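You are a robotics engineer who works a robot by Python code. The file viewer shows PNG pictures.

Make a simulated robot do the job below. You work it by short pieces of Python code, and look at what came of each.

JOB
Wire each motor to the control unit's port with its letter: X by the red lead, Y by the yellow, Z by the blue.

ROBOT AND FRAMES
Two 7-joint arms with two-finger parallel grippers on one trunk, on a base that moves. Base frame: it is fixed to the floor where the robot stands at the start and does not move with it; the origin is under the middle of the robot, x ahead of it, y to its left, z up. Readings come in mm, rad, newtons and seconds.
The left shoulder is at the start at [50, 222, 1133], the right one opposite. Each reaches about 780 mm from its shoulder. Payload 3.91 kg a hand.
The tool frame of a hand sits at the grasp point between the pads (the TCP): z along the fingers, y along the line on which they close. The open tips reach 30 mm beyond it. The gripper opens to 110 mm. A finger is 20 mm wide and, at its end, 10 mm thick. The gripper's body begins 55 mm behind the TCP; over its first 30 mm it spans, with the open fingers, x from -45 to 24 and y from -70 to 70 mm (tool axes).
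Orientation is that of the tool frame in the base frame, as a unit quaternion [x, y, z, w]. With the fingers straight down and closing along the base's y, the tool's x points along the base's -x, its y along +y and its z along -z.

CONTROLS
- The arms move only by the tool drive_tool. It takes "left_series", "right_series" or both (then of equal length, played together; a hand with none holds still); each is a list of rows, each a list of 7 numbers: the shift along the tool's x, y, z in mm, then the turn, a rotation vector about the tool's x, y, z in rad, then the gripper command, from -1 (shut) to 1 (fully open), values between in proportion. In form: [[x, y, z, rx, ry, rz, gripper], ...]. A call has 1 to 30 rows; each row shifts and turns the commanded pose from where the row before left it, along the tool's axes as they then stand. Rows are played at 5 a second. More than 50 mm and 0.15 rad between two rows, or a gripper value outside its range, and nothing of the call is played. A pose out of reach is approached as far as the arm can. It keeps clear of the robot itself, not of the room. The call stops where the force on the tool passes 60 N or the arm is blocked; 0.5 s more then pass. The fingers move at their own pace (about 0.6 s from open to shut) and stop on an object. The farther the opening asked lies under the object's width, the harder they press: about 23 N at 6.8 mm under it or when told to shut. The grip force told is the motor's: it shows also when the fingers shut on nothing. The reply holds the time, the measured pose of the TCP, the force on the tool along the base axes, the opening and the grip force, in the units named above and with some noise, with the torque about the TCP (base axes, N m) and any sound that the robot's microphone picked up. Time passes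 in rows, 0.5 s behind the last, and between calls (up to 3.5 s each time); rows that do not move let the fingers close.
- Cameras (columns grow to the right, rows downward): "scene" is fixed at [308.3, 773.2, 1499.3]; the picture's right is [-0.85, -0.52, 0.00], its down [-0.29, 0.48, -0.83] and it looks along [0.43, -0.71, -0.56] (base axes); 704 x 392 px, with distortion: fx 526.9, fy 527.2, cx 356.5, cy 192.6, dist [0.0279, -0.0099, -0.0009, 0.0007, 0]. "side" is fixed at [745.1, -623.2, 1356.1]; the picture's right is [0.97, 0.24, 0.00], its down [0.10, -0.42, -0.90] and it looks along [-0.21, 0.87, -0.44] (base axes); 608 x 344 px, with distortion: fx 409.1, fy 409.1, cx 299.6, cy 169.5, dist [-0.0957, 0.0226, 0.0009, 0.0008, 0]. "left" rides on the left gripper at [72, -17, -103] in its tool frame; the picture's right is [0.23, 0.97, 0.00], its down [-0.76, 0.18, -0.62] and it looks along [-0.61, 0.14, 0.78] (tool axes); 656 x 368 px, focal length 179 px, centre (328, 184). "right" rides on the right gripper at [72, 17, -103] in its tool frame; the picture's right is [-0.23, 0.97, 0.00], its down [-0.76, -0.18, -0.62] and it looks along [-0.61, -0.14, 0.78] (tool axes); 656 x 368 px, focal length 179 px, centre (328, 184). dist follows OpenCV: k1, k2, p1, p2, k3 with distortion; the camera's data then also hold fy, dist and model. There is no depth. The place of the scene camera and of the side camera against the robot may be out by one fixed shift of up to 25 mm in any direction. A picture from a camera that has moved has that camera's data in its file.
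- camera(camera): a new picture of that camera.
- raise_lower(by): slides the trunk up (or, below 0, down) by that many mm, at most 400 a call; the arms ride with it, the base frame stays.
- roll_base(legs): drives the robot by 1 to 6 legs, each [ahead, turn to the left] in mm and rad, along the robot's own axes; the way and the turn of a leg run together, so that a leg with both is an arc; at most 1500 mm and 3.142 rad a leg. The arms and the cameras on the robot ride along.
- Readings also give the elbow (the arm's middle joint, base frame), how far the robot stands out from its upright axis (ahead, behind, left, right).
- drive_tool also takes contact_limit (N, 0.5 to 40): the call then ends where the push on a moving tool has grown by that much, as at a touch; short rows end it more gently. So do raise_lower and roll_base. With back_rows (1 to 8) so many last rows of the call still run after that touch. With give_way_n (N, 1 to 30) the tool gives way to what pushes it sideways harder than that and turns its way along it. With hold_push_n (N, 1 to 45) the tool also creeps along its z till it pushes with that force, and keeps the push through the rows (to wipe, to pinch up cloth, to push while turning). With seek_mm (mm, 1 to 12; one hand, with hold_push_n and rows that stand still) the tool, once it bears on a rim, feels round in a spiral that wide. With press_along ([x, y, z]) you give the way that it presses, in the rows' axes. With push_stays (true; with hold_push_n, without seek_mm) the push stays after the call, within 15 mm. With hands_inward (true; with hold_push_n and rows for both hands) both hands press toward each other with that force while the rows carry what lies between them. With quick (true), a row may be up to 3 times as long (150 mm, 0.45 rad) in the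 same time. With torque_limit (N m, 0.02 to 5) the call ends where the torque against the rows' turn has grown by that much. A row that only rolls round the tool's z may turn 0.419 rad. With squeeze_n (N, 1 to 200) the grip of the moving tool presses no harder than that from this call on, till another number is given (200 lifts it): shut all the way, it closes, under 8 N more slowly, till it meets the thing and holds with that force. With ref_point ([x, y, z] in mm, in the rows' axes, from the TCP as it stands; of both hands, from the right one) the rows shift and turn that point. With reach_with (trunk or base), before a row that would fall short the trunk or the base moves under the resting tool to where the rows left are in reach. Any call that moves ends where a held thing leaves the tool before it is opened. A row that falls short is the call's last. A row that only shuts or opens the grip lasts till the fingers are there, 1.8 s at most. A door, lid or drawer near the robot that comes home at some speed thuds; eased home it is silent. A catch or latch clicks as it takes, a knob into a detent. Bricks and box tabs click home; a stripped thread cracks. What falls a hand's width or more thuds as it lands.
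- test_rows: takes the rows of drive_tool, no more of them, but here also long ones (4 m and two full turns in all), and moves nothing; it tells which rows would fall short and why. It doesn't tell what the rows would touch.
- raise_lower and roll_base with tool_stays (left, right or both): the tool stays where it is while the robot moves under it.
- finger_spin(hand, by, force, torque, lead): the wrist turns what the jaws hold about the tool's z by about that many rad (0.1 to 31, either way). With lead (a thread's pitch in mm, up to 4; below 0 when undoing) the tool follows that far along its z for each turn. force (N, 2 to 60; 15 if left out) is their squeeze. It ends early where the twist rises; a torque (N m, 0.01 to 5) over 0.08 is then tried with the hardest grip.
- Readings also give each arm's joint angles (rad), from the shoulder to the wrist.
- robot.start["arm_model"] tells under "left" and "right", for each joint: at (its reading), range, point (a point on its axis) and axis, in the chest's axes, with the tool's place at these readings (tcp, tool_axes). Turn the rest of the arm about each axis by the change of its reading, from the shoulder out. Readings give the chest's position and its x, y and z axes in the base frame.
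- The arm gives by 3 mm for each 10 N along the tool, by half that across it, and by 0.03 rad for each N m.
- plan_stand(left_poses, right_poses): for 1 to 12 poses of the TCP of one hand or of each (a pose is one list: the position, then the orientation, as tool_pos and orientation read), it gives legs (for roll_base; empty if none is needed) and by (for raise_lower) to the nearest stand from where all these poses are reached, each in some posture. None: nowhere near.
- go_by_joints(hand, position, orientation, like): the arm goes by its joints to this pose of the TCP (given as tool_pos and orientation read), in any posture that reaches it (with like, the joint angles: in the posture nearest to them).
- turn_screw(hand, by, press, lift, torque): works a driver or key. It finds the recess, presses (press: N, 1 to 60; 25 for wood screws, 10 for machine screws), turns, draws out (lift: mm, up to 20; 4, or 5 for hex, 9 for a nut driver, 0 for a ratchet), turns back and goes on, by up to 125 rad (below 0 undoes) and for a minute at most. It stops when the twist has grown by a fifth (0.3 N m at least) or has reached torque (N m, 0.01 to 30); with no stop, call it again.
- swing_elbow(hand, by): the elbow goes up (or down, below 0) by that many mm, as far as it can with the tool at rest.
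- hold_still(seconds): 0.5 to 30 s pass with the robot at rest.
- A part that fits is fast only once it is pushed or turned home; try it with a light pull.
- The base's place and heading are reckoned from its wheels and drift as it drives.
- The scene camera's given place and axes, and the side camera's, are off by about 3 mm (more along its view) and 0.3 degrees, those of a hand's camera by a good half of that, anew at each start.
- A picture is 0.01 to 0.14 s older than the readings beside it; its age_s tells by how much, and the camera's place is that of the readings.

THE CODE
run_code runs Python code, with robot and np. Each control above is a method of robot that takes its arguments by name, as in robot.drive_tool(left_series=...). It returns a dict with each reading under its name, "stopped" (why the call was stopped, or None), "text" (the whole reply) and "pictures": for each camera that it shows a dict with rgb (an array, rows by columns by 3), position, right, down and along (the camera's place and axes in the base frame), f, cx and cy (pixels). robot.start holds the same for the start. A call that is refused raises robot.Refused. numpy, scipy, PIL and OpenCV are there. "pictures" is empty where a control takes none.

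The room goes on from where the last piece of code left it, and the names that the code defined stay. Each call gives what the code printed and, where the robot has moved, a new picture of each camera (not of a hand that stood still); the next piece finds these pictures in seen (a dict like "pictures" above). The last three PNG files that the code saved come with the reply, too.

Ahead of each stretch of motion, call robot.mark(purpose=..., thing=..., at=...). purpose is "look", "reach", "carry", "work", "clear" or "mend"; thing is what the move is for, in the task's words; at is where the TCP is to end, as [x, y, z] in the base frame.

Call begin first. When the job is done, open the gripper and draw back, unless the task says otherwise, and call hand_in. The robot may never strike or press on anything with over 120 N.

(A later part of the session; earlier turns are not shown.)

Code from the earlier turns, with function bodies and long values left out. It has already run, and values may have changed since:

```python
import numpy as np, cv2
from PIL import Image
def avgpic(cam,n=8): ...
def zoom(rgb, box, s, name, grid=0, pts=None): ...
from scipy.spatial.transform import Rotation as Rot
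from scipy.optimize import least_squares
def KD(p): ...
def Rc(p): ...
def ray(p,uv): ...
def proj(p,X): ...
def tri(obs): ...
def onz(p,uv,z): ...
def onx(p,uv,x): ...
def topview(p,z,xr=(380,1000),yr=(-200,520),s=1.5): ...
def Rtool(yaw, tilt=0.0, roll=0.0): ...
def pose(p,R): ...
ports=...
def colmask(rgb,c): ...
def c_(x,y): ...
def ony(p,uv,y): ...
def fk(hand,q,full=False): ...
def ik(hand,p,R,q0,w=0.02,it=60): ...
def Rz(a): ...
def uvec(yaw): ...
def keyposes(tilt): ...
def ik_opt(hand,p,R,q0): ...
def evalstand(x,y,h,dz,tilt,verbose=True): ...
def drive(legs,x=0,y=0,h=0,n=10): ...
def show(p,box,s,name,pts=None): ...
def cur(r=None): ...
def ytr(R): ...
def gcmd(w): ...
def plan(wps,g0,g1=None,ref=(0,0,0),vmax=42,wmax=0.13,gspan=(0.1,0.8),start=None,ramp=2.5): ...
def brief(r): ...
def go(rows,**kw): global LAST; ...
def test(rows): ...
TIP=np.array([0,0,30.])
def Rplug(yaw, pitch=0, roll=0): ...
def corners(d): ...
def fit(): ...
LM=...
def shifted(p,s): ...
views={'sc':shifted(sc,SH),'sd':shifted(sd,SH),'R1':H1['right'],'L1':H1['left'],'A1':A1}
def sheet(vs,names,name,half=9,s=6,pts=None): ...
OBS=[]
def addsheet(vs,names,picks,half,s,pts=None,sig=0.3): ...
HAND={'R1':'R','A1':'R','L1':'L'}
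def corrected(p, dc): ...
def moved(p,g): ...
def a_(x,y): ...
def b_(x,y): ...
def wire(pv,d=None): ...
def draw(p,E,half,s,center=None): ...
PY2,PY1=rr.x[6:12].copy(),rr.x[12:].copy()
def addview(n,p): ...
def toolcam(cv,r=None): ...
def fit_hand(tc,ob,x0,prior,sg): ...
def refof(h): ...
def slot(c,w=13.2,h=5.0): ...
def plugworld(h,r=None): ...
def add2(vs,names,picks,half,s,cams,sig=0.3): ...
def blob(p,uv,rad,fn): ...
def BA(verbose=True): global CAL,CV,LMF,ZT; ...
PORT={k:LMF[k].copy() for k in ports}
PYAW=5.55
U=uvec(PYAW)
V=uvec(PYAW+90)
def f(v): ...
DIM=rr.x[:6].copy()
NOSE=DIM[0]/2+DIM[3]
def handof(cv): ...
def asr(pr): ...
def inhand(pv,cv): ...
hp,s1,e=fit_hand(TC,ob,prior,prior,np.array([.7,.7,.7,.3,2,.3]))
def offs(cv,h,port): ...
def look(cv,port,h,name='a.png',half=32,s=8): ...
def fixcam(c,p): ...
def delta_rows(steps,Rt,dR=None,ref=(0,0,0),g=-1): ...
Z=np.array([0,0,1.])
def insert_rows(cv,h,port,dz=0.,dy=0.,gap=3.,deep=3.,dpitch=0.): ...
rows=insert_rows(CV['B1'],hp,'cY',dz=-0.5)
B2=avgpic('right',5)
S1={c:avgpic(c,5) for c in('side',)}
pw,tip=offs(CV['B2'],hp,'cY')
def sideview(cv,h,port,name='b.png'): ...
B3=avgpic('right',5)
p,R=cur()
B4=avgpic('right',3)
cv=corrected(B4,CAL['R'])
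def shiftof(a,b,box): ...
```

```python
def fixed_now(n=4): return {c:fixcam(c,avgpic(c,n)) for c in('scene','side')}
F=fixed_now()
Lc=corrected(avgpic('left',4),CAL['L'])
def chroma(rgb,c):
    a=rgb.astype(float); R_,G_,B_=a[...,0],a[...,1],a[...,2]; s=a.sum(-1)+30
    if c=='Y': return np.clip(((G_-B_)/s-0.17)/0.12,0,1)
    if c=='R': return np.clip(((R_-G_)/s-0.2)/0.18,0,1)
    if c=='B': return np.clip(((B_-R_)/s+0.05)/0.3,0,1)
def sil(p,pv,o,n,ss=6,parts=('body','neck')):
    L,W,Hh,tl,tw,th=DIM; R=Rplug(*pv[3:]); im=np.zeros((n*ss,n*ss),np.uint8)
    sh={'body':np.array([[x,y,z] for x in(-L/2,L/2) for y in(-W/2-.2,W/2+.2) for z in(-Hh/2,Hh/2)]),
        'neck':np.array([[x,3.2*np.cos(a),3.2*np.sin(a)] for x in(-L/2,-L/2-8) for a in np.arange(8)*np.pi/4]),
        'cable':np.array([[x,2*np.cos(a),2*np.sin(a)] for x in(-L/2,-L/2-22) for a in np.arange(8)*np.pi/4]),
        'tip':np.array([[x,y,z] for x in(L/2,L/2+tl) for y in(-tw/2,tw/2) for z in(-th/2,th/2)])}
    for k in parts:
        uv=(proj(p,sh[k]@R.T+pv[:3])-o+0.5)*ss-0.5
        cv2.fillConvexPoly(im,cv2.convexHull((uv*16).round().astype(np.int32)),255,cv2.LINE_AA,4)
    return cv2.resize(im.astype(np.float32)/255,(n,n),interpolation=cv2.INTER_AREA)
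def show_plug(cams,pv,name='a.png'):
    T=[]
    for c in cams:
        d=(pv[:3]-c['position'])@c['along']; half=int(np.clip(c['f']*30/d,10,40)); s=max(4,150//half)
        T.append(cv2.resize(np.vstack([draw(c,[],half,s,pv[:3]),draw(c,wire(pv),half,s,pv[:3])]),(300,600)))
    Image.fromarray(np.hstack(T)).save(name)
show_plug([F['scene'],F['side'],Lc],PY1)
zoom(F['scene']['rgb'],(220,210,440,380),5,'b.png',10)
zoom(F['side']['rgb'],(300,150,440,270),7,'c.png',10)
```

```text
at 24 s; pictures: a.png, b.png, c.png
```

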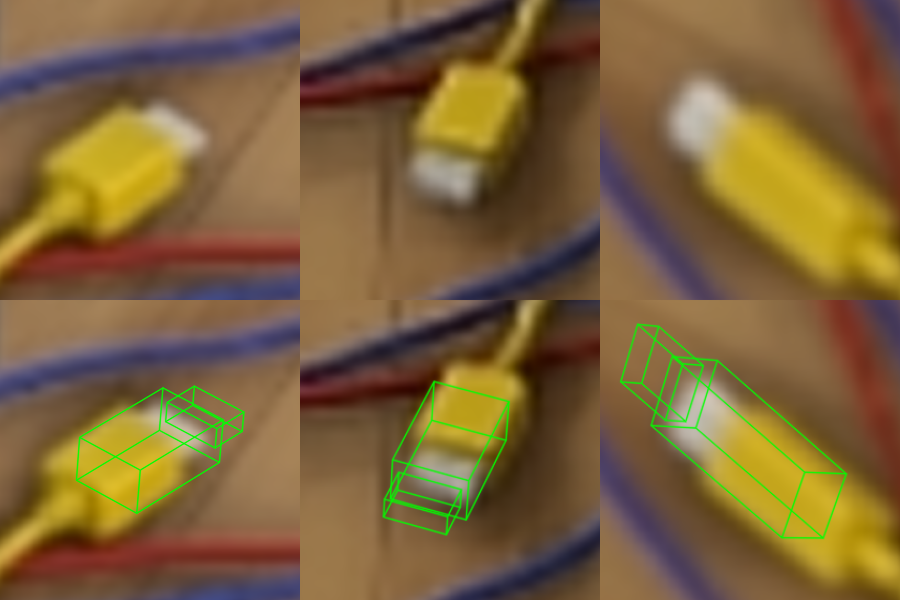

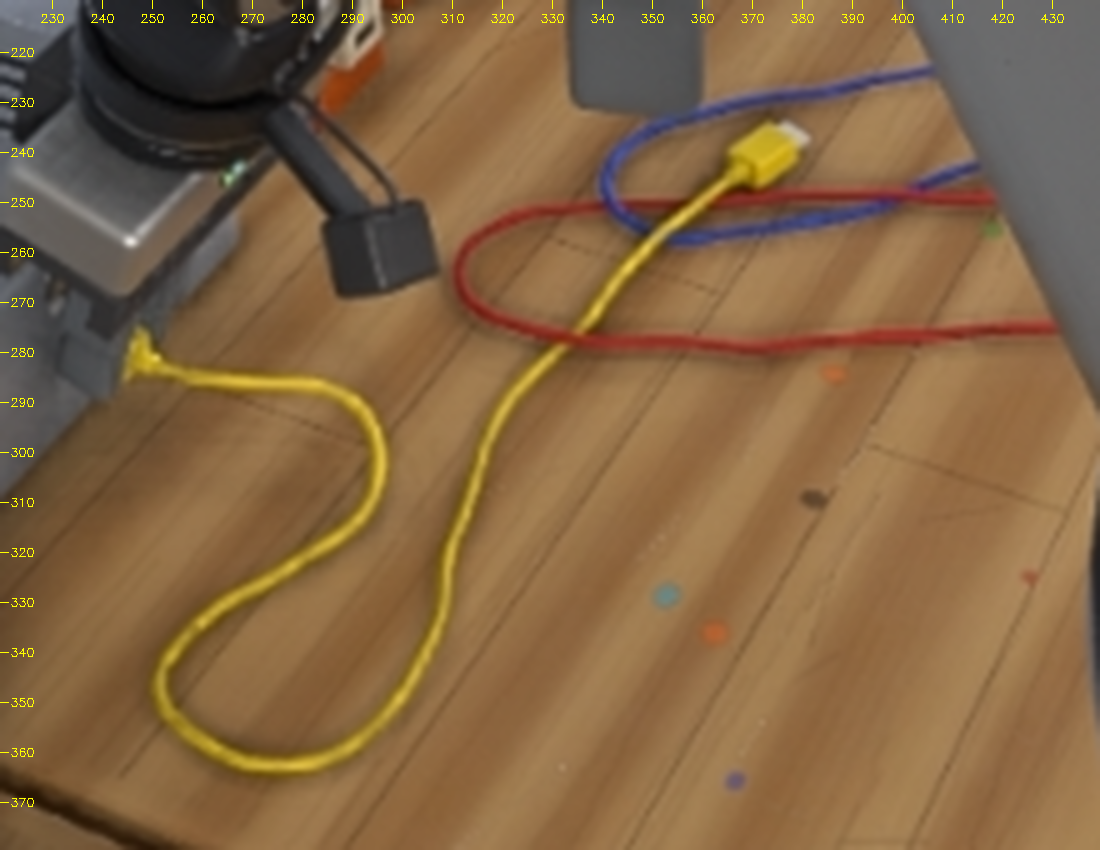

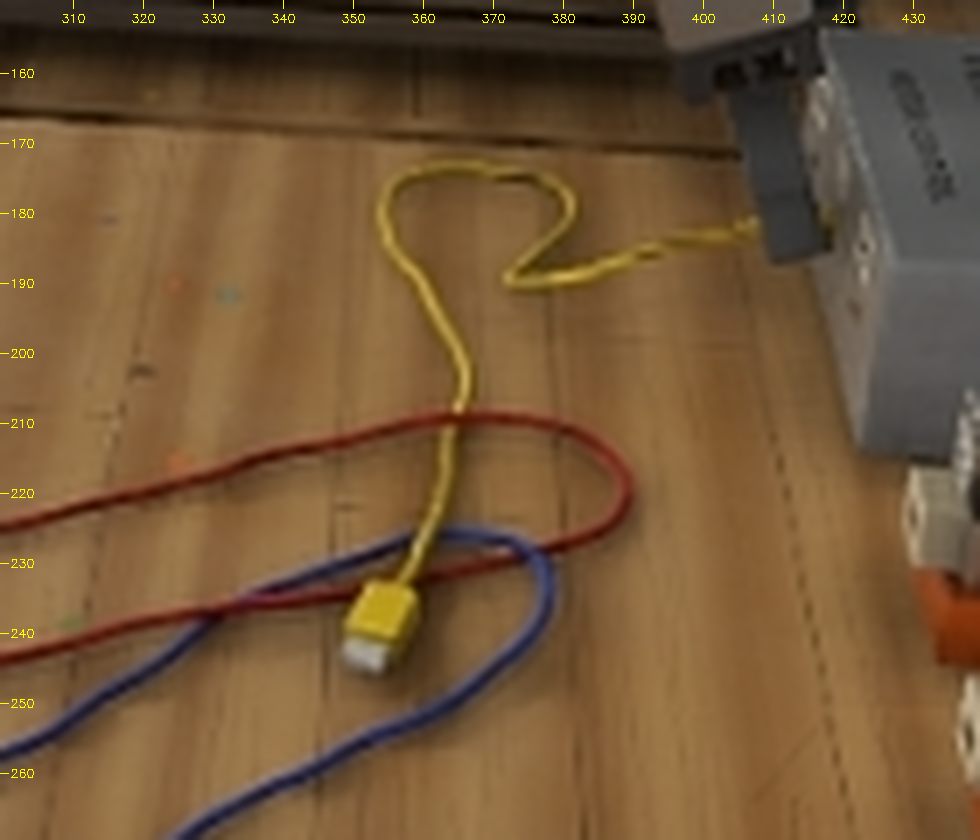

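```python
from scipy.ndimage import gaussian_filter
def whitemap(rgb):
    a=rgb.astype(float); mn=a.min(-1); return mn
def fit_plug(cams,c,pv0,table=True,wts=None,verbose=True,sg=(20,20,10,20,8,8)):
    pv=np.array(pv0,float)
    for it,blur in enumerate((2.0,0.8)):
        D=[]
        for p in cams:
            d=(pv[:3]-p['position'])@p['along']; half=int(np.clip(p['f']*30/d,10,40)); n=2*half
            o=np.round(proj(p,pv[:3])[0]).astype(int)-half
            pad=cv2.copyMakeBorder(p['rgb'],60,60,60,60,cv2.BORDER_REPLICATE); patch=pad[o[1]+60:o[1]+60+n,o[0]+60:o[0]+60+n]
            m=gaussian_filter(chroma(patch,c),blur*0.7)
            near=cv2.dilate(sil(p,pv,o,n,2,('body','tip')),np.ones((5 if it else 9,)*2))>0.1
            D.append((p,o,n,m,near))
        def f(v):
            res=[(v-pv0)/np.array(sg)*0.15]
            for i,(p,o,n,m,near) in enumerate(D):
                s=gaussian_filter(sil(p,v,o,n,6,('body','neck','cable')),np.hypot(blur*0.7,0.55))
                res.append(((s-m)[near])*(wts[i] if wts else 1))
            if table:
                R=Rplug(*v[3:]); low=min((v[:3]+R@np.array([sx*DIM[0]/2,sy*DIM[1]/2,-DIM[2]/2]))[2] for sx in(-1,1) for sy in (-1,1)); res.append([(low-ZT)*0.8])
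            return np.concatenate(res)
        st=np.array([.3,.3,.3,1,1,1.])
        def J(v): return np.array([(f(v+np.eye(6)[i]*st[i])-f(v-np.eye(6)[i]*st[i]))/(2*st[i]) for i in range(6)]).T
        pv=least_squares(f,pv,J,max_nfev=15,x_scale=st).x
    if verbose: print('plug',c,pv)
    return pv
PY1=fit_plug([F['scene'],F['side']],'Y',PY1+[3,9,0,0,0,0])
show_plug([F['scene'],F['side'],Lc],PY1)
def footprint(cam,pv,w,back=2,name='b.png',z=None,half=60):
    s=7; xr=(pv[0]-half,pv[0]+half); yr=(pv[1]-half,pv[1]+half); out=[]
    for c in cam:
        im=topview(c,ZT+2 if z is None else z,xr,yr,4); u=uvec(pv[3]); v=uvec(pv[3]+90)
        for sg in(-1,1):
            Q=np.array([pv[:3]+u*(a-back)+v*sg*b for a,b in((-10,w/2),(10,w/2),(10,w/2+10),(-10,w/2+10))])
            cv2.polylines(im,[np.c_[(yr[1]-Q[:,1])*4,(xr[1]-Q[:,0])*4].round().astype(np.int32)],True,(0,255,0),1)
        out.append(im)
    Image.fromarray(np.hstack(out)).save(name)
footprint([F['scene'],F['side']],PY1,26)
```

```text
plug Y [ 684.98   94.17  847.54 -103.81   -7.74   -7.44]
at 24 s; pictures: a.png, b.png
```

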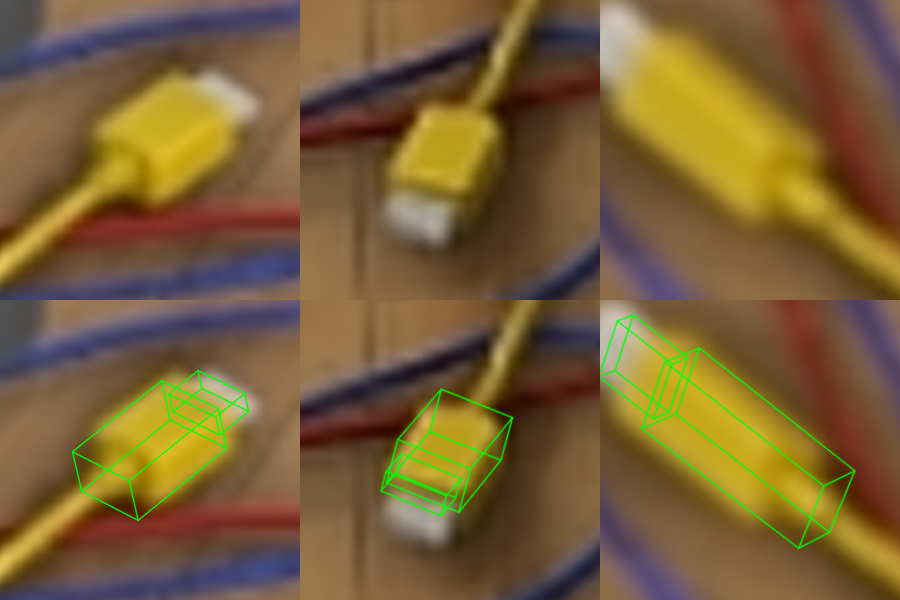

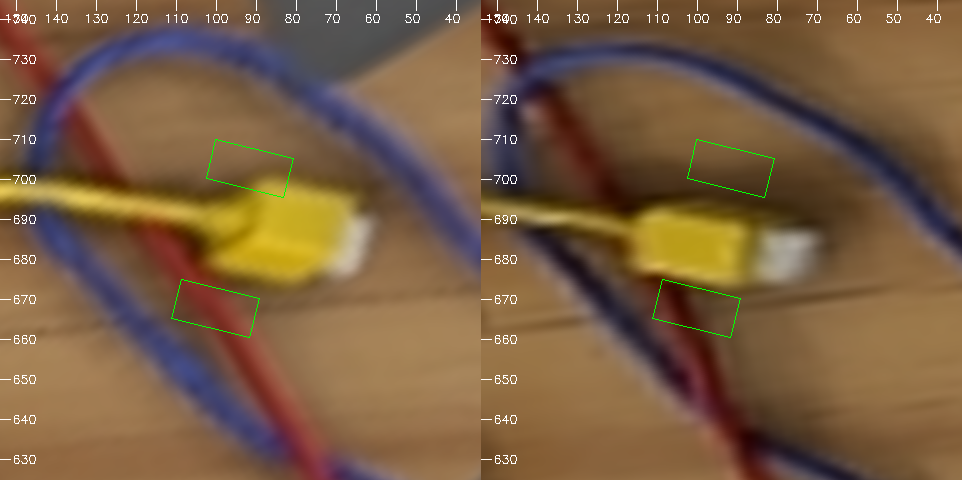

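```python
p,R=cur(); t0=p+R@TIP
robot.mark(purpose="clear",thing="yellow lead's plug in port Y",at=[float(x) for x in p+[-12,-2,40]])
r=go([[*map(float,R.T@(U*2.0)),0,0,0,gcmd(32)],[0,0,0,0,0,0,gcmd(32)]]+delta_rows([np.array([-2,0,6.])],R,g=gcmd(32)))
Y1=np.array([685,89,849.])
robot.mark(purpose="reach",thing="yellow lead's other plug",at=[686,93,876])
rows=plan([(t0+[-14,-4,42],2,18),([735,205,925],-48,14),(Y1-uvec(-102)*10+[0,0,36],-102,10)],gcmd(32),ref=TIP,vmax=38)
test(rows); r=go(rows)
C1=avgpic('right',5); addview('C1',C1); F=fixed_now()
zoom(C1['rgb'],(270,70,390,170),9,'a.png',5)
zoom(F['scene']['rgb'],(190,230,290,330),8,'b.png',10)
```

```text
t 25.3 stopped None | tcp [793.2 320.  906. ] ytr [ 5.75 18.89 -0.38] F [0.3, -0.6, 0.9] T [-0.01, -0.03, 0.0] w 31.8 gf 0.1
  q [1.597, 0.019, -2.033, 1.072, -1.669, 1.115, -1.721] elbow [660.1, 56.5, 1190.3] chest [260.1, 121.9, 1192.2]
  > right joints allow a turn about the tool's z of: [4.712, -1.222]
17 rows: every row is in reach
t 29.2 stopped None | tcp [686.8 103.8 913.2] ytr [-102.16    9.89   -0.17] F [-0.2, -0.1, 0.6] T [0.01, 0.0, -0.01] w 31.8 gf 0.1
  q [1.756, 0.623, -2.128, 1.878, -1.515, 1.267, 0.213] elbow [678.3, -120.2, 1230.7] chest [259.5, 122.2, 1195.3]
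  > right joints allow a turn about the tool's z of: [2.793, -3.142]
at 29 s; pictures: scene, right, side, a.png, b.png
```

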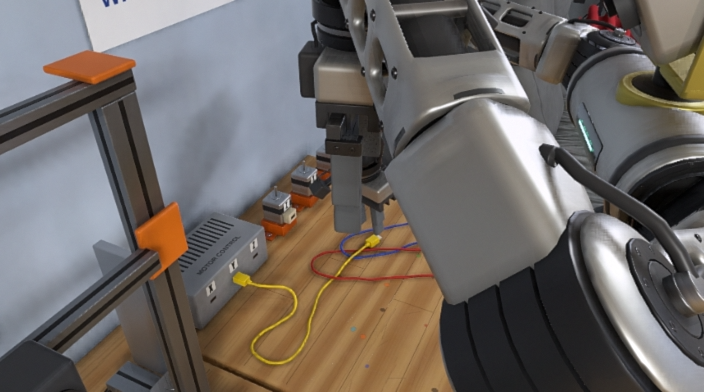

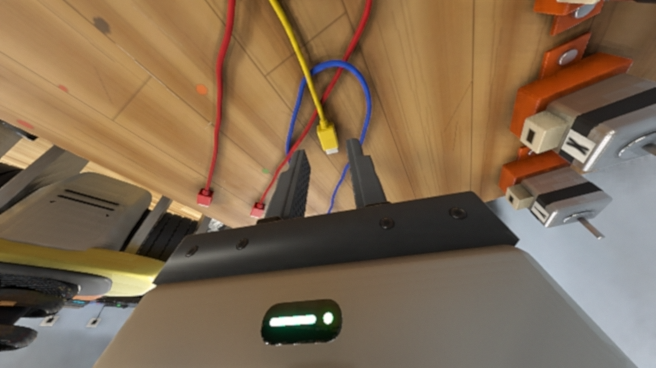

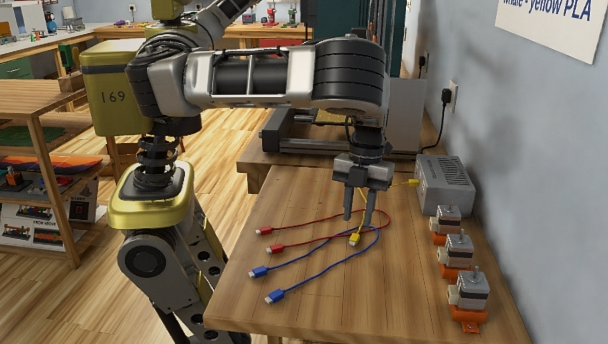

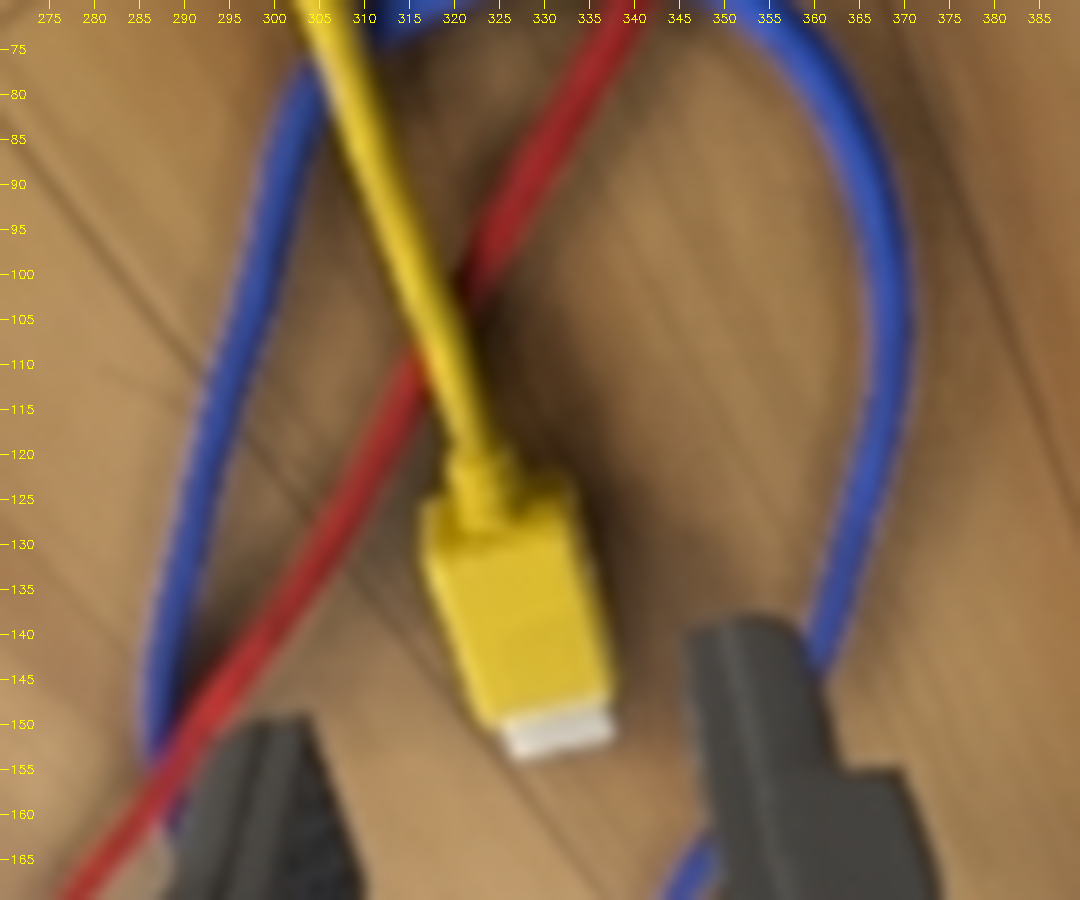

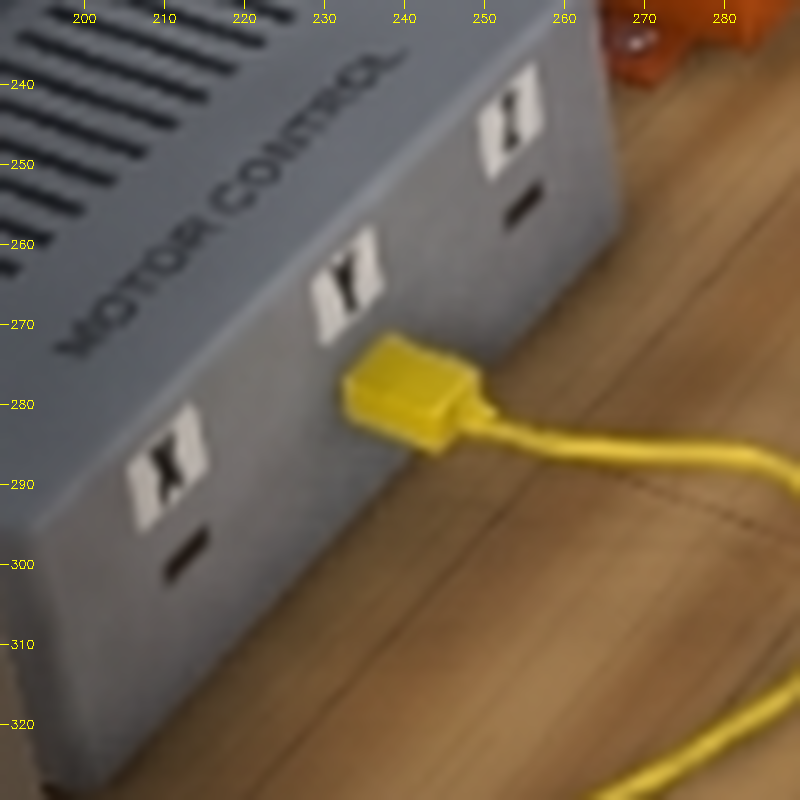

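```python
from scipy.ndimage import label
def measure(p,k):
    X=LMF[k]; dpt=(X-p['position'])@p['along']
    if dpt<30: return None
    uv=proj(p,X)[0]
    if k in ports: out=np.array([X+V*a*6.7+Z*b*2.6 for a in(-1,1) for b in(-1,1)])
    else: out=np.array([X+uvec(a)*4.5 for a in range(0,360,45)])
    q=proj(p,out); x0,y0=np.floor(q.min(0)-4).astype(int); x1,y1=np.ceil(q.max(0)+5).astype(int)
    h,w=p['rgb'].shape[:2]
    if x0<0 or y0<0 or x1>w or y1>h: return None
    a=cv2.resize(p['rgb'][y0:y1,x0:x1].astype(np.float32),None,fx=4,fy=4,interpolation=cv2.INTER_CUBIC); s=a.sum(-1)+20
    m={'orange2':(a[...,0]-a[...,1])/s,'orange':(a[...,0]-a[...,1])/s,'green':(a[...,1]-a[...,0])/s,'teal':(a[...,2]-a[...,0])/s,'pink':(a[...,2]-a[...,1])/s}.get(k,-s)
    c=((uv-[x0,y0]+0.5)*4-0.5).round().astype(int); sub=m[max(0,c[1]-10):c[1]+11,max(0,c[0]-10):c[0]+11]
    j=np.unravel_index(sub.argmax(),sub.shape); seed=(max(0,c[1]-10)+j[0],max(0,c[0]-10)+j[1]); pk=m[seed]
    thr=(pk+np.median(m))/2; lab,_=label(m>thr); b=lab==lab[seed]
    if lab[seed]==0 or b[0].any() or b[-1].any() or b[:,0].any() or b[:,-1].any(): return None
    area=b.sum()/16; ex=cv2.contourArea(cv2.convexHull(q.astype(np.float32)))
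    if not (0.75 if k in ports else 0.4)<area/ex<1.7: return None
    Y,Xx=np.nonzero(b); return np.array([(Xx.mean()+0.5)/4-0.5+x0,(Y.mean()+0.5)/4-0.5+y0]),area/ex
def resect(raw,keys=None,extra=(),verbose=True):
    p=corrected(raw,CAL['R']); ob=[]
    for k in keys or list(ports)+['orange2','orange','green','teal','dark','pink']:
        m=measure(p,k)
        if m is not None: ob.append((k,LMF[k],m[0],m[1]))
    ob+=[(k,X,uv,1) for k,X,uv in extra]
    def f(v):
        c=corrected(p,v); res=list(v/np.array([.9,.9,.9,.001,.001,.001]))
        for k,X,uv,_ in ob:
            d=(X-p['position'])@p['along']; res+=list((proj(c,X)[0]-uv)/np.hypot(0.25,(0.25 if k[0] in'cm' else 0.45)*179/d))
        return res
    r=least_squares(f,np.zeros(6),x_scale=[1,1,1,.001,.001,.001],loss='soft_l1',f_scale=1.5); c=corrected(p,r.x)
    if verbose: print('resect',r.x[:3],'+-',np.sqrt(np.diag(np.linalg.inv(r.jac.T@r.jac)))[:3],[(k,round(float(a),2),(proj(c,X)[0]-uv).round(1).tolist()) for k,X,uv,a in ob])
    return c
c1=resect(C1)
zoom(F['scene']['rgb'],(355,225,395,255),20,'a.png',5)
zoom(F['side']['rgb'],(335,222,375,252),20,'b.png',5)
```

```text
resect [ 0.58  0.52 -0.01] +- [0.37 0.29 0.2 ] [('m2', 1.04, [-0.1, 0.2]), ('m3', 0.86, [-0.0, 0.3]), ('orange2', 0.88, [0.7, -0.6]), ('green', 0.66, [-0.1, 0.0]), ('dark', 0.9, [-0.0, -0.6])]
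at 29 s; pictures: a.png, b.png
```

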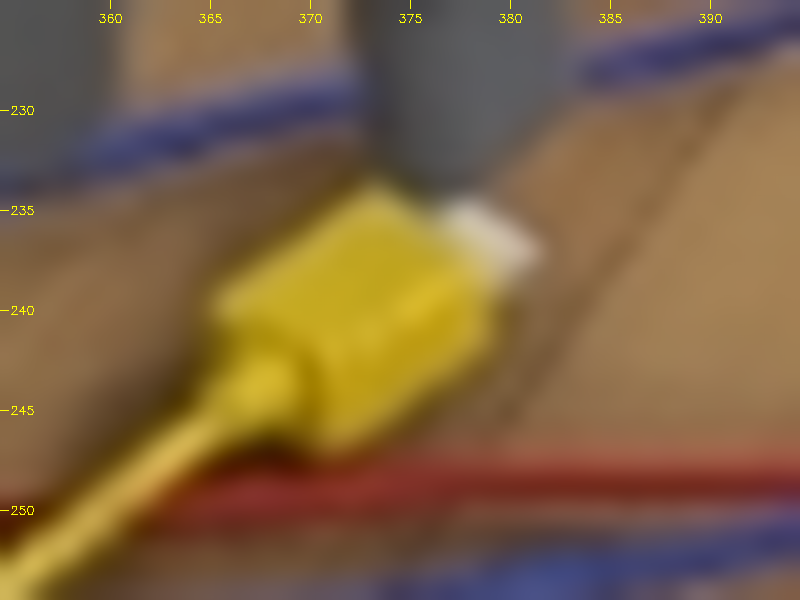

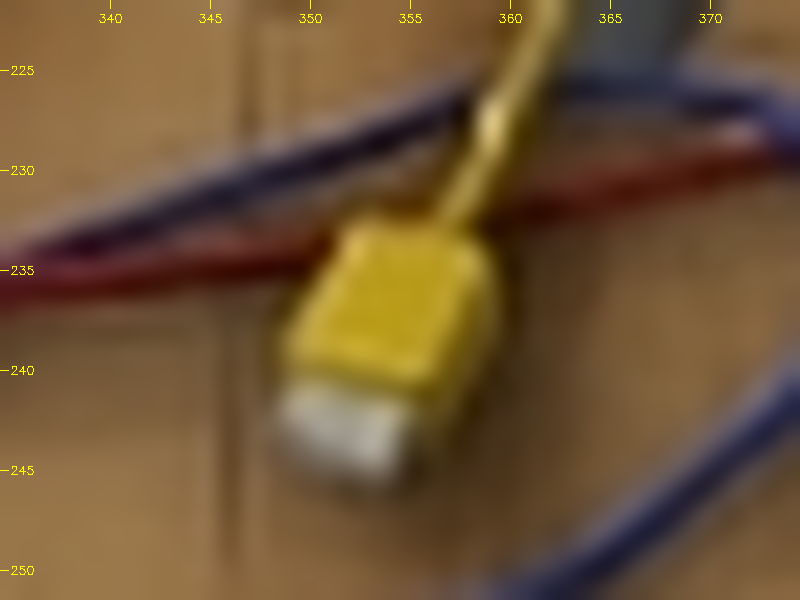

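```python
def fit_pts(obs,pv0,table=0.7,sg=(20,20,10,20,10,6)):
    C=corners(DIM); L,W,Hh=DIM[:3]; C.update(flb=(L/2,W/2,-Hh/2),frb=(L/2,-W/2,-Hh/2)); pv0=np.array(pv0,float)
    def f(v):
        R=Rplug(*v[3:]); res=list((v-pv0)/np.array(sg))
        for cam,ob,s in obs:
            for k,uv in ob.items(): res+=list((proj(cam,v[:3]+R@np.array(C[k]))[0]-uv)/s)
        if table:
            low=min((v[:3]+R@np.array([sx*L/2,sy*W/2,-Hh/2]))[2] for sx in(-1,1) for sy in (-1,1)); res.append((low-ZT)/table)
        return res
    r=least_squares(f,pv0); print('plug',r.x,'+-',np.sqrt(np.diag(np.linalg.inv(r.jac.T@r.jac))),'max res %.1f'%np.abs(r.fun).max(),'last %.1f'%r.fun[-1]); return r.x
PY1=fit_pts([(c1,{'rrt':(316.7,131.2),'rlt':(333,127.5),'flt':(337.7,146.8),'frt':(323,150.3),'tr':(326.6,154),'tl':(338,151.5),'rrb':(316.8,125.5)},0.4),
 (F['scene'],{'rlt':(365,239.5),'flt':(373.3,233.7),'tl':(377.8,234.3),'tr':(381.5,237),'rrb':(371.2,247.3),'frb':(379.2,241.6)},0.5),
 (F['side'],{'rrt':(352,232.6),'rlt':(358.6,233.6),'frt':(348.8,239),'flt':(355.8,240.2),'tip':(351.7,242.7)},0.5)],[685,89,848,-102,6,0],table=3)
show_plug([F['scene'],F['side'],c1],PY1)
footprint([F['scene'],c1],PY1,24,z=ZT+3)
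print('red strand',[tri([(c1,uv),(F['scene'],u2)]) for uv,u2 in (((305,131),(380,248.7)),((305,131),(376,248.9)),((305,131),(378,248.8)),((305,131),(382,248.6)))])
```

```text
plug [ 684.31   89.67  846.79 -101.11    4.4     0.22] +- [0.16 0.24 0.33 0.54 0.81 1.37] max res 2.3 last 0.2
red strand [(array([663.75,  99.51, 841.03]), [2.546436229747408, 2.546436229747399]), (array([667.11, 104.64, 845.32]), [0.39976682629379445, 0.39976682629378735]), (array([665.43, 102.07, 843.17]), [1.0698250684600348, 1.0698250684601283]), (array([662.05,  96.96, 838.9 ]), [4.030028652306807, 4.030028652306864])]
at 29 s; pictures: a.png, b.png
```

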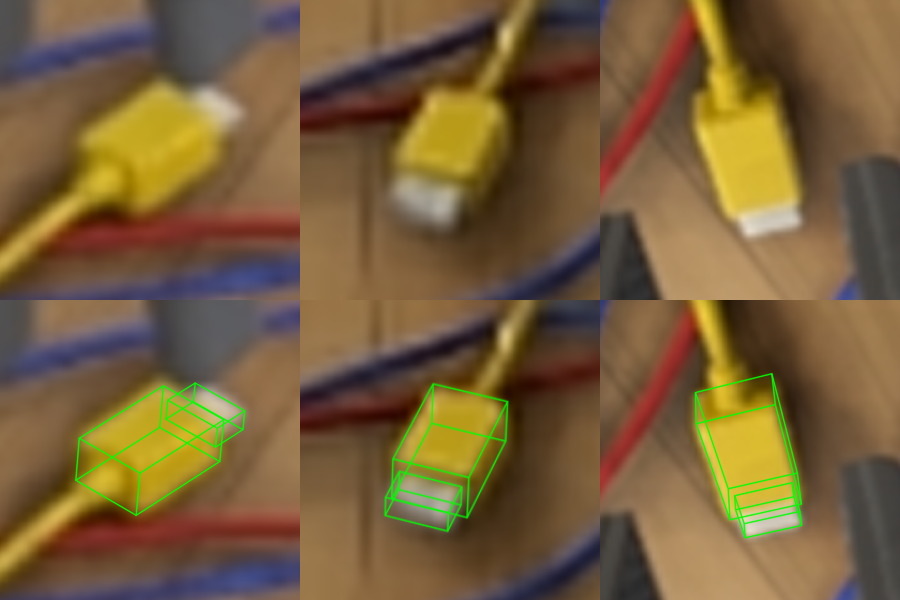

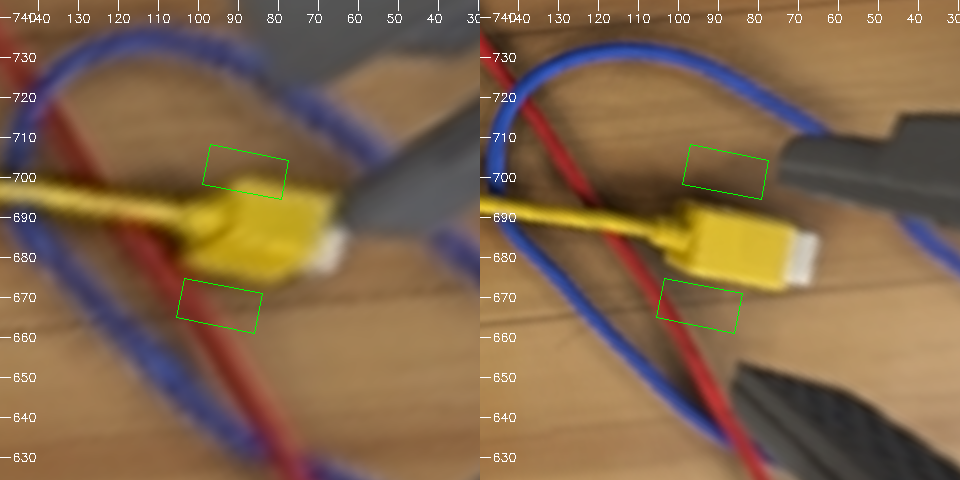

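```python
def grasp_rows(cv,pv,tilt,w0,w1,back=2.5,zt=None,clear=1.0):
    st=handof(cv); T=pv[:3]-uvec(pv[3])*back; T[2]=ZT+clear+10*np.sin(np.radians(tilt)) if zt is None else zt
    rows=plan([(T+[0,0,13],pv[3],tilt),(T,pv[3],tilt)],gcmd(w0),gcmd(w1),ref=TIP,vmax=11,ramp=2,start=st,gspan=(0,0.5))
    at=[float(x) for x in T-Rtool(pv[3],tilt)@TIP]
    return rows+[[0,0,0,0,0,0,gcmd(w1)],[0,0,0,0,0,0,-1]],at
rows,at=grasp_rows(c1,PY1,10,32,23,back=2,zt=845.0); print(len(rows))
robot.mark(purpose="reach",thing="yellow lead's other plug",at=at)
r=go(rows)
C2=avgpic('right',5); c2=resect(C2)
zoom(C2['rgb'],(290,125,370,190),12,'a.png',5)
pr=inhand(PY1,c2); print('from the table',pr)
Image.fromarray(draw(toolcam(c2,asr(handof(c2))),wire(pr),25,10)).save('b.png')
```

```text
8
t 31.2 stopped None | tcp [685.8  98.5 876.2] ytr [-101.06   10.17    0.25] F [0.1, 0.2, 1.4] T [0.04, -0.02, 0.0] w 14.9 gf 23.6
  q [1.676, 0.606, -2.164, 1.85, -1.599, 1.208, 0.222] elbow [682.5, -117.4, 1210.3] chest [259.4, 122.2, 1195.3]
  > right joints allow a turn about the tool's z of: [2.793, -3.142]
resect [ 0.61 -0.34 -0.26] +- [0.38 0.27 0.23] [('m2', 1.09, [-0.0, 0.1]), ('m3', 0.95, [0.1, 0.1]), ('orange2', 0.86, [-0.2, -0.3]), ('green', 0.64, [-0.4, 0.3]), ('pink', 0.88, [3.5, -1.2])]
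from the table [  2.07   0.16 -29.16  -0.08  14.56  -0.17]
at 31 s; pictures: scene, right, side, a.png, b.png
```

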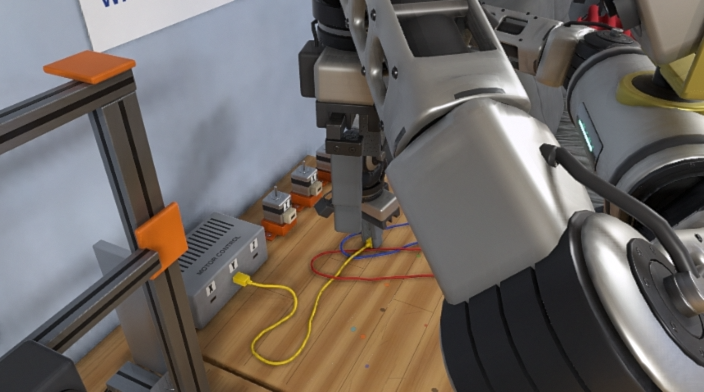

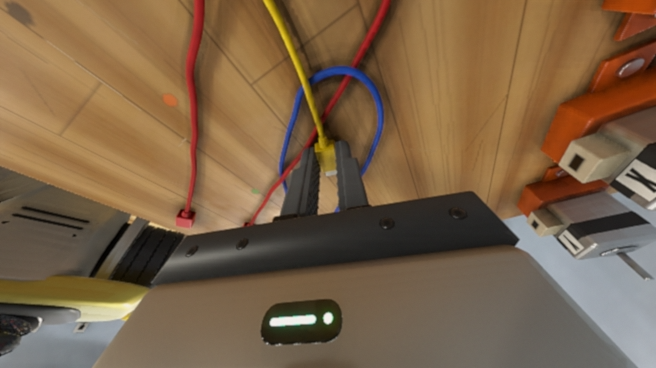

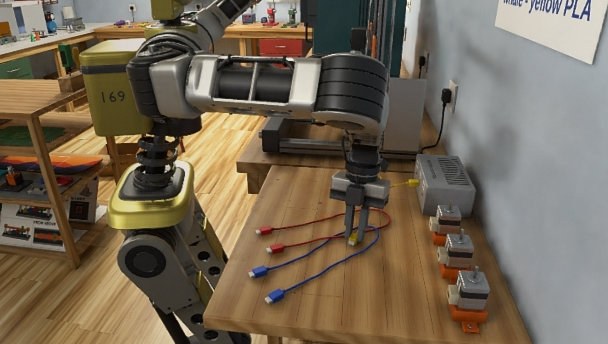

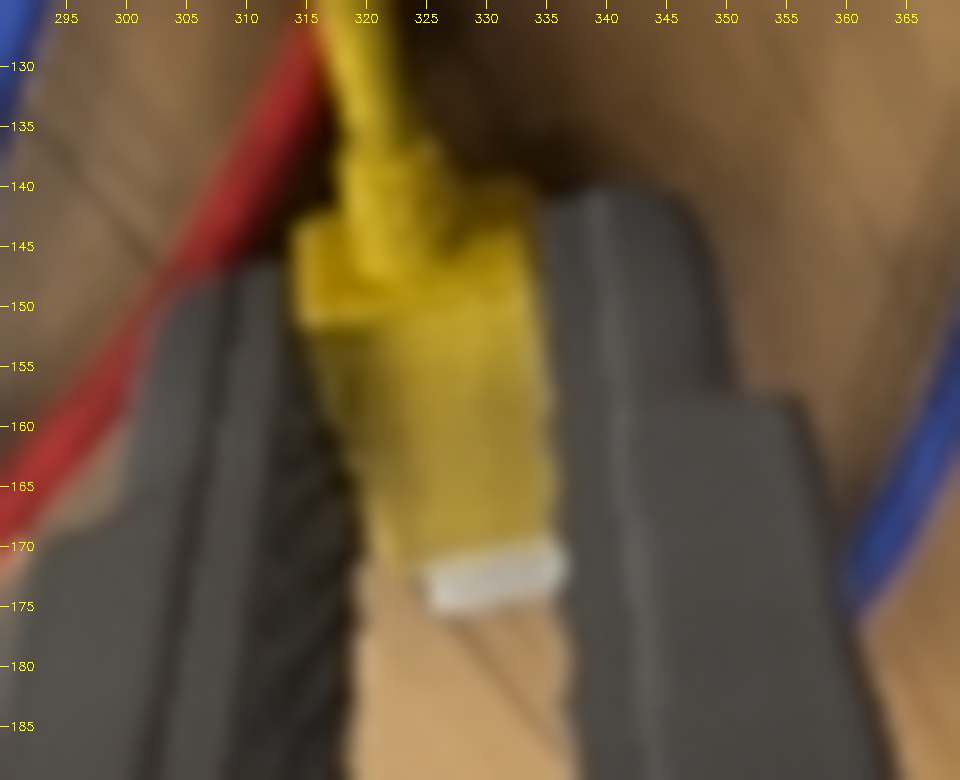

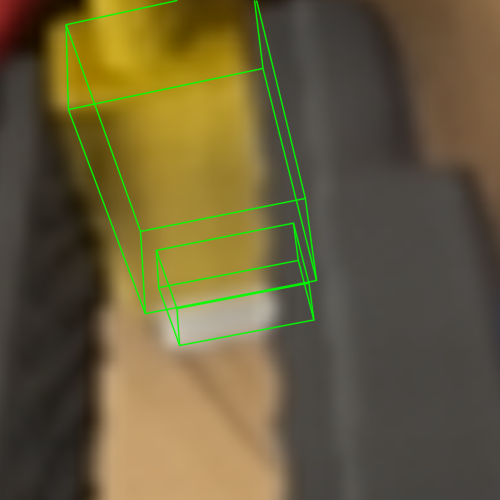

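```python
def fit_held(cv,ob,pr):
    prior=pr.copy(); prior[[1,3,5]]=[-1.2,0,0]
    h,s,e=fit_hand(toolcam(cv,asr(handof(cv))),ob,prior,prior,np.array([.7,.5,.7,.3,1.5,.3])); print('held',h,s,e); return h
hp=fit_held(c2,{'rrt':(314.5,151.8),'frt':(321.6,172.3),'tr':(325.5,175.8),'rrb':(314,143.2)},pr)
def seat_tcp(port,h): return [float(x) for x in PORT[port]-U*DIM[0]/2-Rtool(PYAW,h[4])@refof(h)]
E=PORT['m3']-U*(NOSE+15)
st=handof(c2); c0=st[0]+st[1]@refof(hp)
rows=plan([(c0+[-1,-8,25],-98,12),([705,-20,895],-58,hp[4]),([765,-82,884],-8,hp[4]),(E,PYAW,hp[4])],-1,ref=refof(hp),vmax=26,wmax=0.12,start=st)
test(rows)
robot.mark(purpose="carry",thing="yellow lead to motor Y",at=seat_tcp('m3',hp))
r=go(rows)
D1=avgpic('right',5); d1=resect(D1)
look(d1,'m3',hp); sideview(d1,hp,'m3')
```

```text
held [  1.97  -1.2  -29.18  -0.12  13.99   0.  ] [0.36 0.19 0.58 0.27 0.83 0.3 ] [-0.98 -0.1   1.    0.13  0.05 -0.46  0.09  0.43]
19 rows: every row is in reach
t 35.5 stopped None | tcp [811.8 -77.1 902.8] ytr [ 5.43 13.68  0.04] F [0.1, -0.2, -0.7] T [-0.03, -0.05, -0.02] w 14.9 gf 22.5
  q [1.749, 1.253, -2.128, 1.812, -1.815, 1.03, -2.213] elbow [593.3, -283.3, 1196.0] chest [259.8, 121.9, 1188.0]
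  > right joints allow a turn about the tool's z of: [5.236, -0.698]
resect [-0.93 -1.59  0.53] +- [0.55 0.34 0.52] [('m1', 0.96, [-0.0, 0.0]), ('m2', 0.89, [-0.1, -0.2])]
plug [822.2  -77.63 874.05   5.34   0.21   0.13] tip to port: along 14.26 left -0.36 up 1.78
centre px [331.22 171.08]
plug [822.2  -77.63 874.05   5.34   0.21   0.13] tip to port: along 14.26 left -0.36 up 1.78
at 36 s; pictures: scene, right, side, a.png, b.png
```

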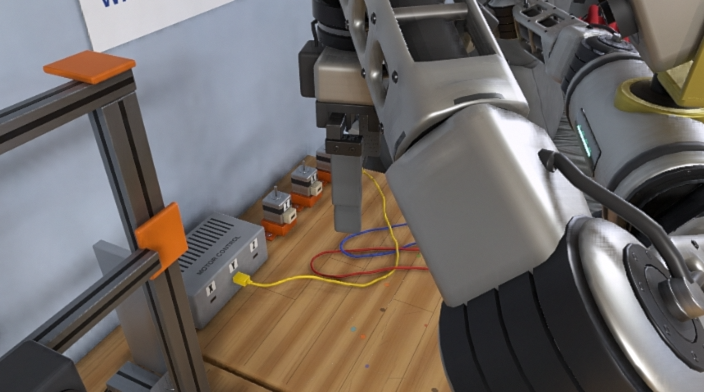

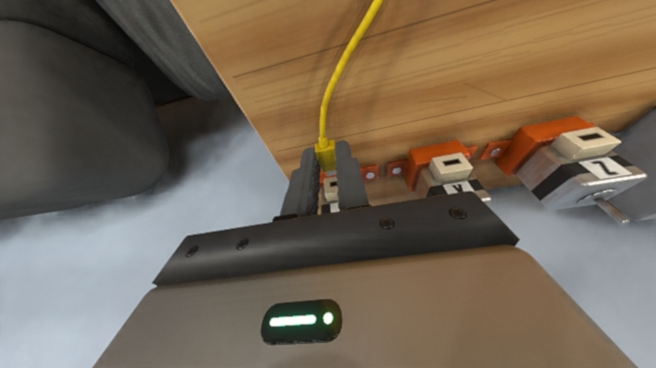

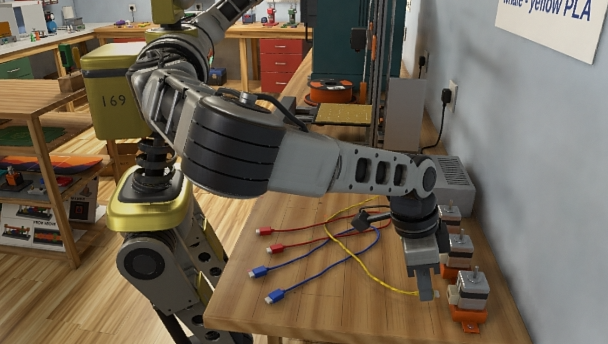

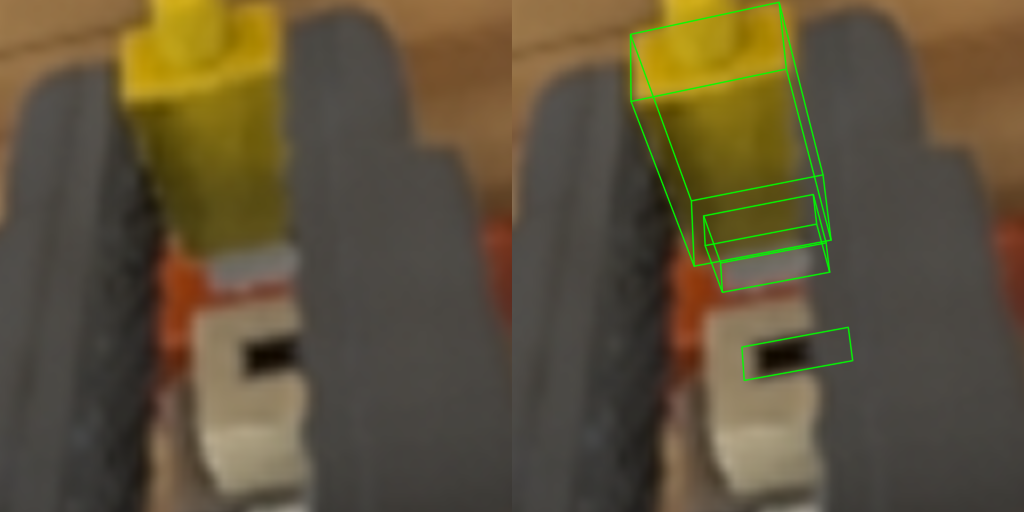

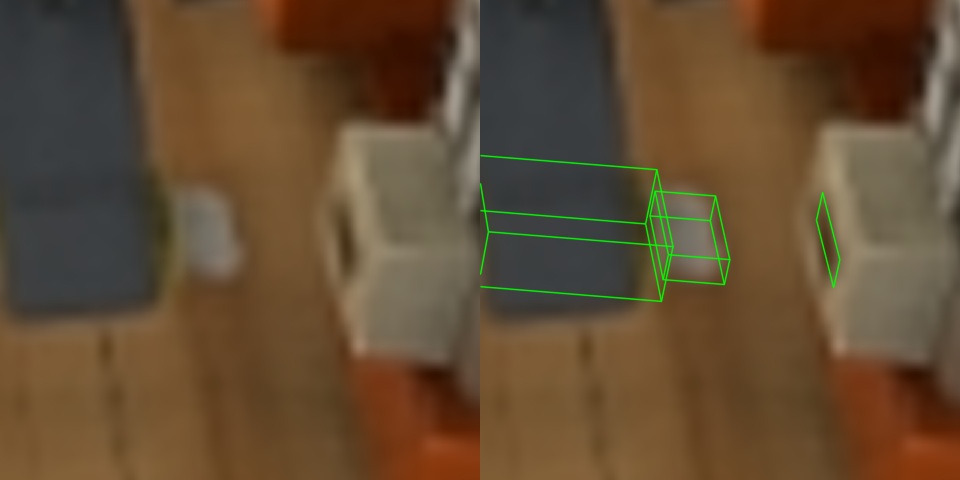

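```python
def addauto(n,raw,cv,keys=None):
    views[n]=raw; HAND[n]='R'; got=[]
    for k in keys or list(ports)+['orange2','orange','green','teal','dark']:
        m=measure(cv,k)
        if m is not None: OBS.append((n,k,m[0],0.25 if k in ports else 0.45)); got.append(k)
    print(n,got)
def edge_center(cv,k,uv_edge):
    return np.array(uv_edge)+proj(cv,LMF[k])[0]-proj(cv,LMF[k]-V*6.7)[0]
addauto('C1',C1,c1); addauto('C2',C2,c2); addauto('D1',D1,d1); addauto('B2',B2,resect(B2)); addauto('B4',B4,resect(B4))
OBS.append(('D1','m3',edge_center(d1,'m3',(331.22+(246-255.5)/8,171.08+(362-255.5)/8)),0.2))
LM.update(LMF); BA()
PORT={k:LMF[k].copy() for k in ports}
hp0=np.array([3.,-1.18,-27.96,-0.16,19.04,0.02])
for v in ('B1','B2','B4'): offs(CV[v],hp0,'cY')
hp=fit_held(CV['C2'],{'rrt':(314.5,151.8),'frt':(321.6,172.3),'tr':(325.5,175.8),'rrb':(314,143.2)},inhand(PY1,CV['C2']))
look(CV['D1'],'m3',hp)
```

```text
C1 ['m2', 'm3', 'orange2', 'green', 'dark']
C2 ['m2', 'm3', 'orange2', 'green']
D1 ['m1', 'm2']
resect [0.53 0.16 0.29] +- [0.29 0.27 0.35] [('cX', 0.85, [0.1, 0.2]), ('cZ', 0.77, [-0.1, -0.2]), ('m1', 0.84, [0.1, -0.0])]
B2 ['cX', 'cZ', 'm1']
resect [ 1.75 -0.32  1.01] +- [0.3  0.26 0.37] [('cX', 0.85, [0.1, 0.1]), ('cZ', 0.76, [-0.1, -0.2]), ('m1', 0.83, [0.2, 0.1])]
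B4 ['cX', 'cZ', 'm1']
rms 0.5463846640006088 R [ 0.55 -0.42  2.27] [-0.01  0.09 -0.13] +- [0.47 0.67 0.55] L [-0.36 -0.71  1.72] [ 0.07  0.22 -0.09] shift [-4.03  2.42 -9.53] -0.16005064854118214 ZT 840.45 +- 0.66
cX [811.63 377.99 876.14] +- [0.67 0.6  0.75]
cY [817.44 320.42 876.11] +- [0.66 0.57 0.75]
cZ [822.97 262.64 876.18] +- [0.57 0.55 0.75]
m1 [835.9  136.17 876.2 ] +- [0.46 0.58 0.74]
m2 [846.41  31.8  875.96] +- [0.48 0.59 0.73]
m3 [856.78 -72.78 876.09] +- [0.63 0.71 0.74]
R1 [-0.29 -0.09  0.16]; A1 [ 0.05  0.25 -0.97]; L1 [-0.06 -0.12  0.09]; A2 [0.1  0.26 0.22]; A3 [-0.98 -0.13  0.46]; B1 [-0.13  0.17  0.13]; B2 [0.34 0.22 0.05]; C1 [0.39 0.63 0.09]; C2 [ 0.33 -0.17 -0.49]; D1 [-1.14 -1.12 -0.35]; B4 [ 1.5  -0.26  0.7 ];   outlier R1 m3 [0.76 0.04]
plug [779.1  315.55 875.67   5.19   0.31   0.57] tip to port: along 18.05 left 1.27 up 0.55
plug [802.66 318.36 874.69   5.69   0.47  -0.43] tip to port: along -5.68 left 0.57 up 1.59
plug [806.45 318.73 874.63   5.63  -0.24  -0.14] tip to port: along -9.48 left 0.60 up 1.39
held [  1.93  -0.94 -29.6   -0.1   13.9    0.  ] [0.36 0.19 0.58 0.27 0.83 0.3 ] [-0.98 -0.07  0.85  0.12 -0.16 -0.46  0.09  0.55]
plug [821.79 -77.58 874.52   5.35   0.14   0.13] tip to port: along 14.71 left 1.46 up 1.61
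centre px [332.16 170.99]
at 36 s; pictures: a.png
```

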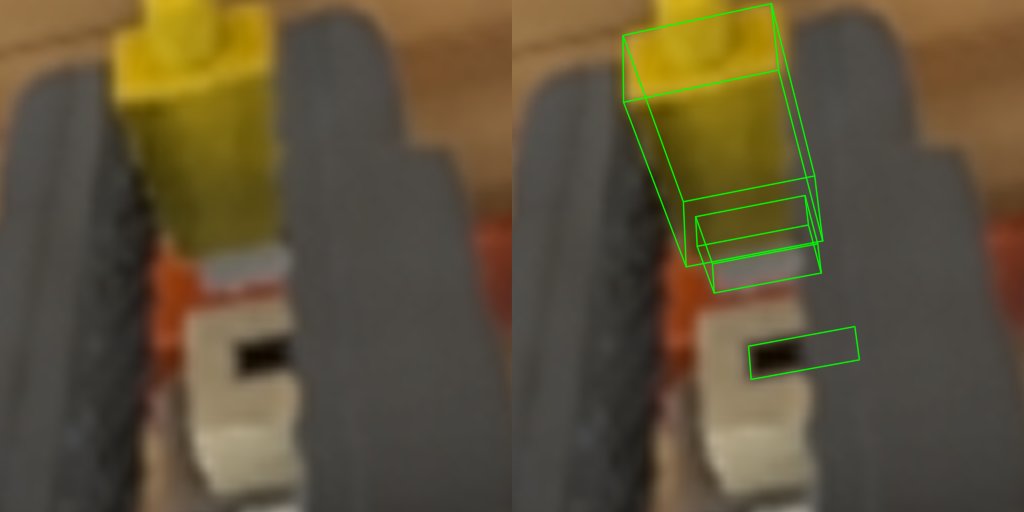

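```python
rows=insert_rows(CV['D1'],hp,'m3',dz=-1.1,dy=-0.5,deep=6.0)
robot.mark(purpose="work",thing="yellow lead into motor Y",at=seat_tcp('m3',hp))
r=go(rows,contact_limit=16)
D2=avgpic('right',5); d2=resect(D2); look(d2,'m3',hp); sideview(d2,hp,'m3')
```

```text
plug [821.79 -77.58 874.52   5.35   0.14   0.13] tip to port: along 14.71 left 1.46 up 1.61
t 38.5 stopped None | tcp [835.2 -73.7 905.1] ytr [ 5.3  12.87 -0.02] F [-14.0, -1.4, 5.6] T [-0.02, 0.27, 0.0] w 14.9 gf 23.6
  q [1.726, 1.18, -2.103, 1.686, -1.737, 1.025, -2.286] elbow [608.1, -265.7, 1196.6] chest [258.1, 122.4, 1188.1]
  > right joints allow a turn about the tool's z of: [5.236, -0.698]
  > heard: snap
resect [0.23 0.84 0.82] +- [0.5  0.32 0.47] [('m1', 1.04, [-0.1, 0.1]), ('m2', 0.95, [0.2, 0.1])]
plug [845.07 -74.38 875.26   5.24   1.06   0.04] tip to port: along -8.76 left 0.57 up 1.21
centre px [328.84 161.98]
plug [845.07 -74.38 875.26   5.24   1.06   0.04] tip to port: along -8.76 left 0.57 up 1.21
at 39 s; pictures: scene, right, side, a.png, b.png
```

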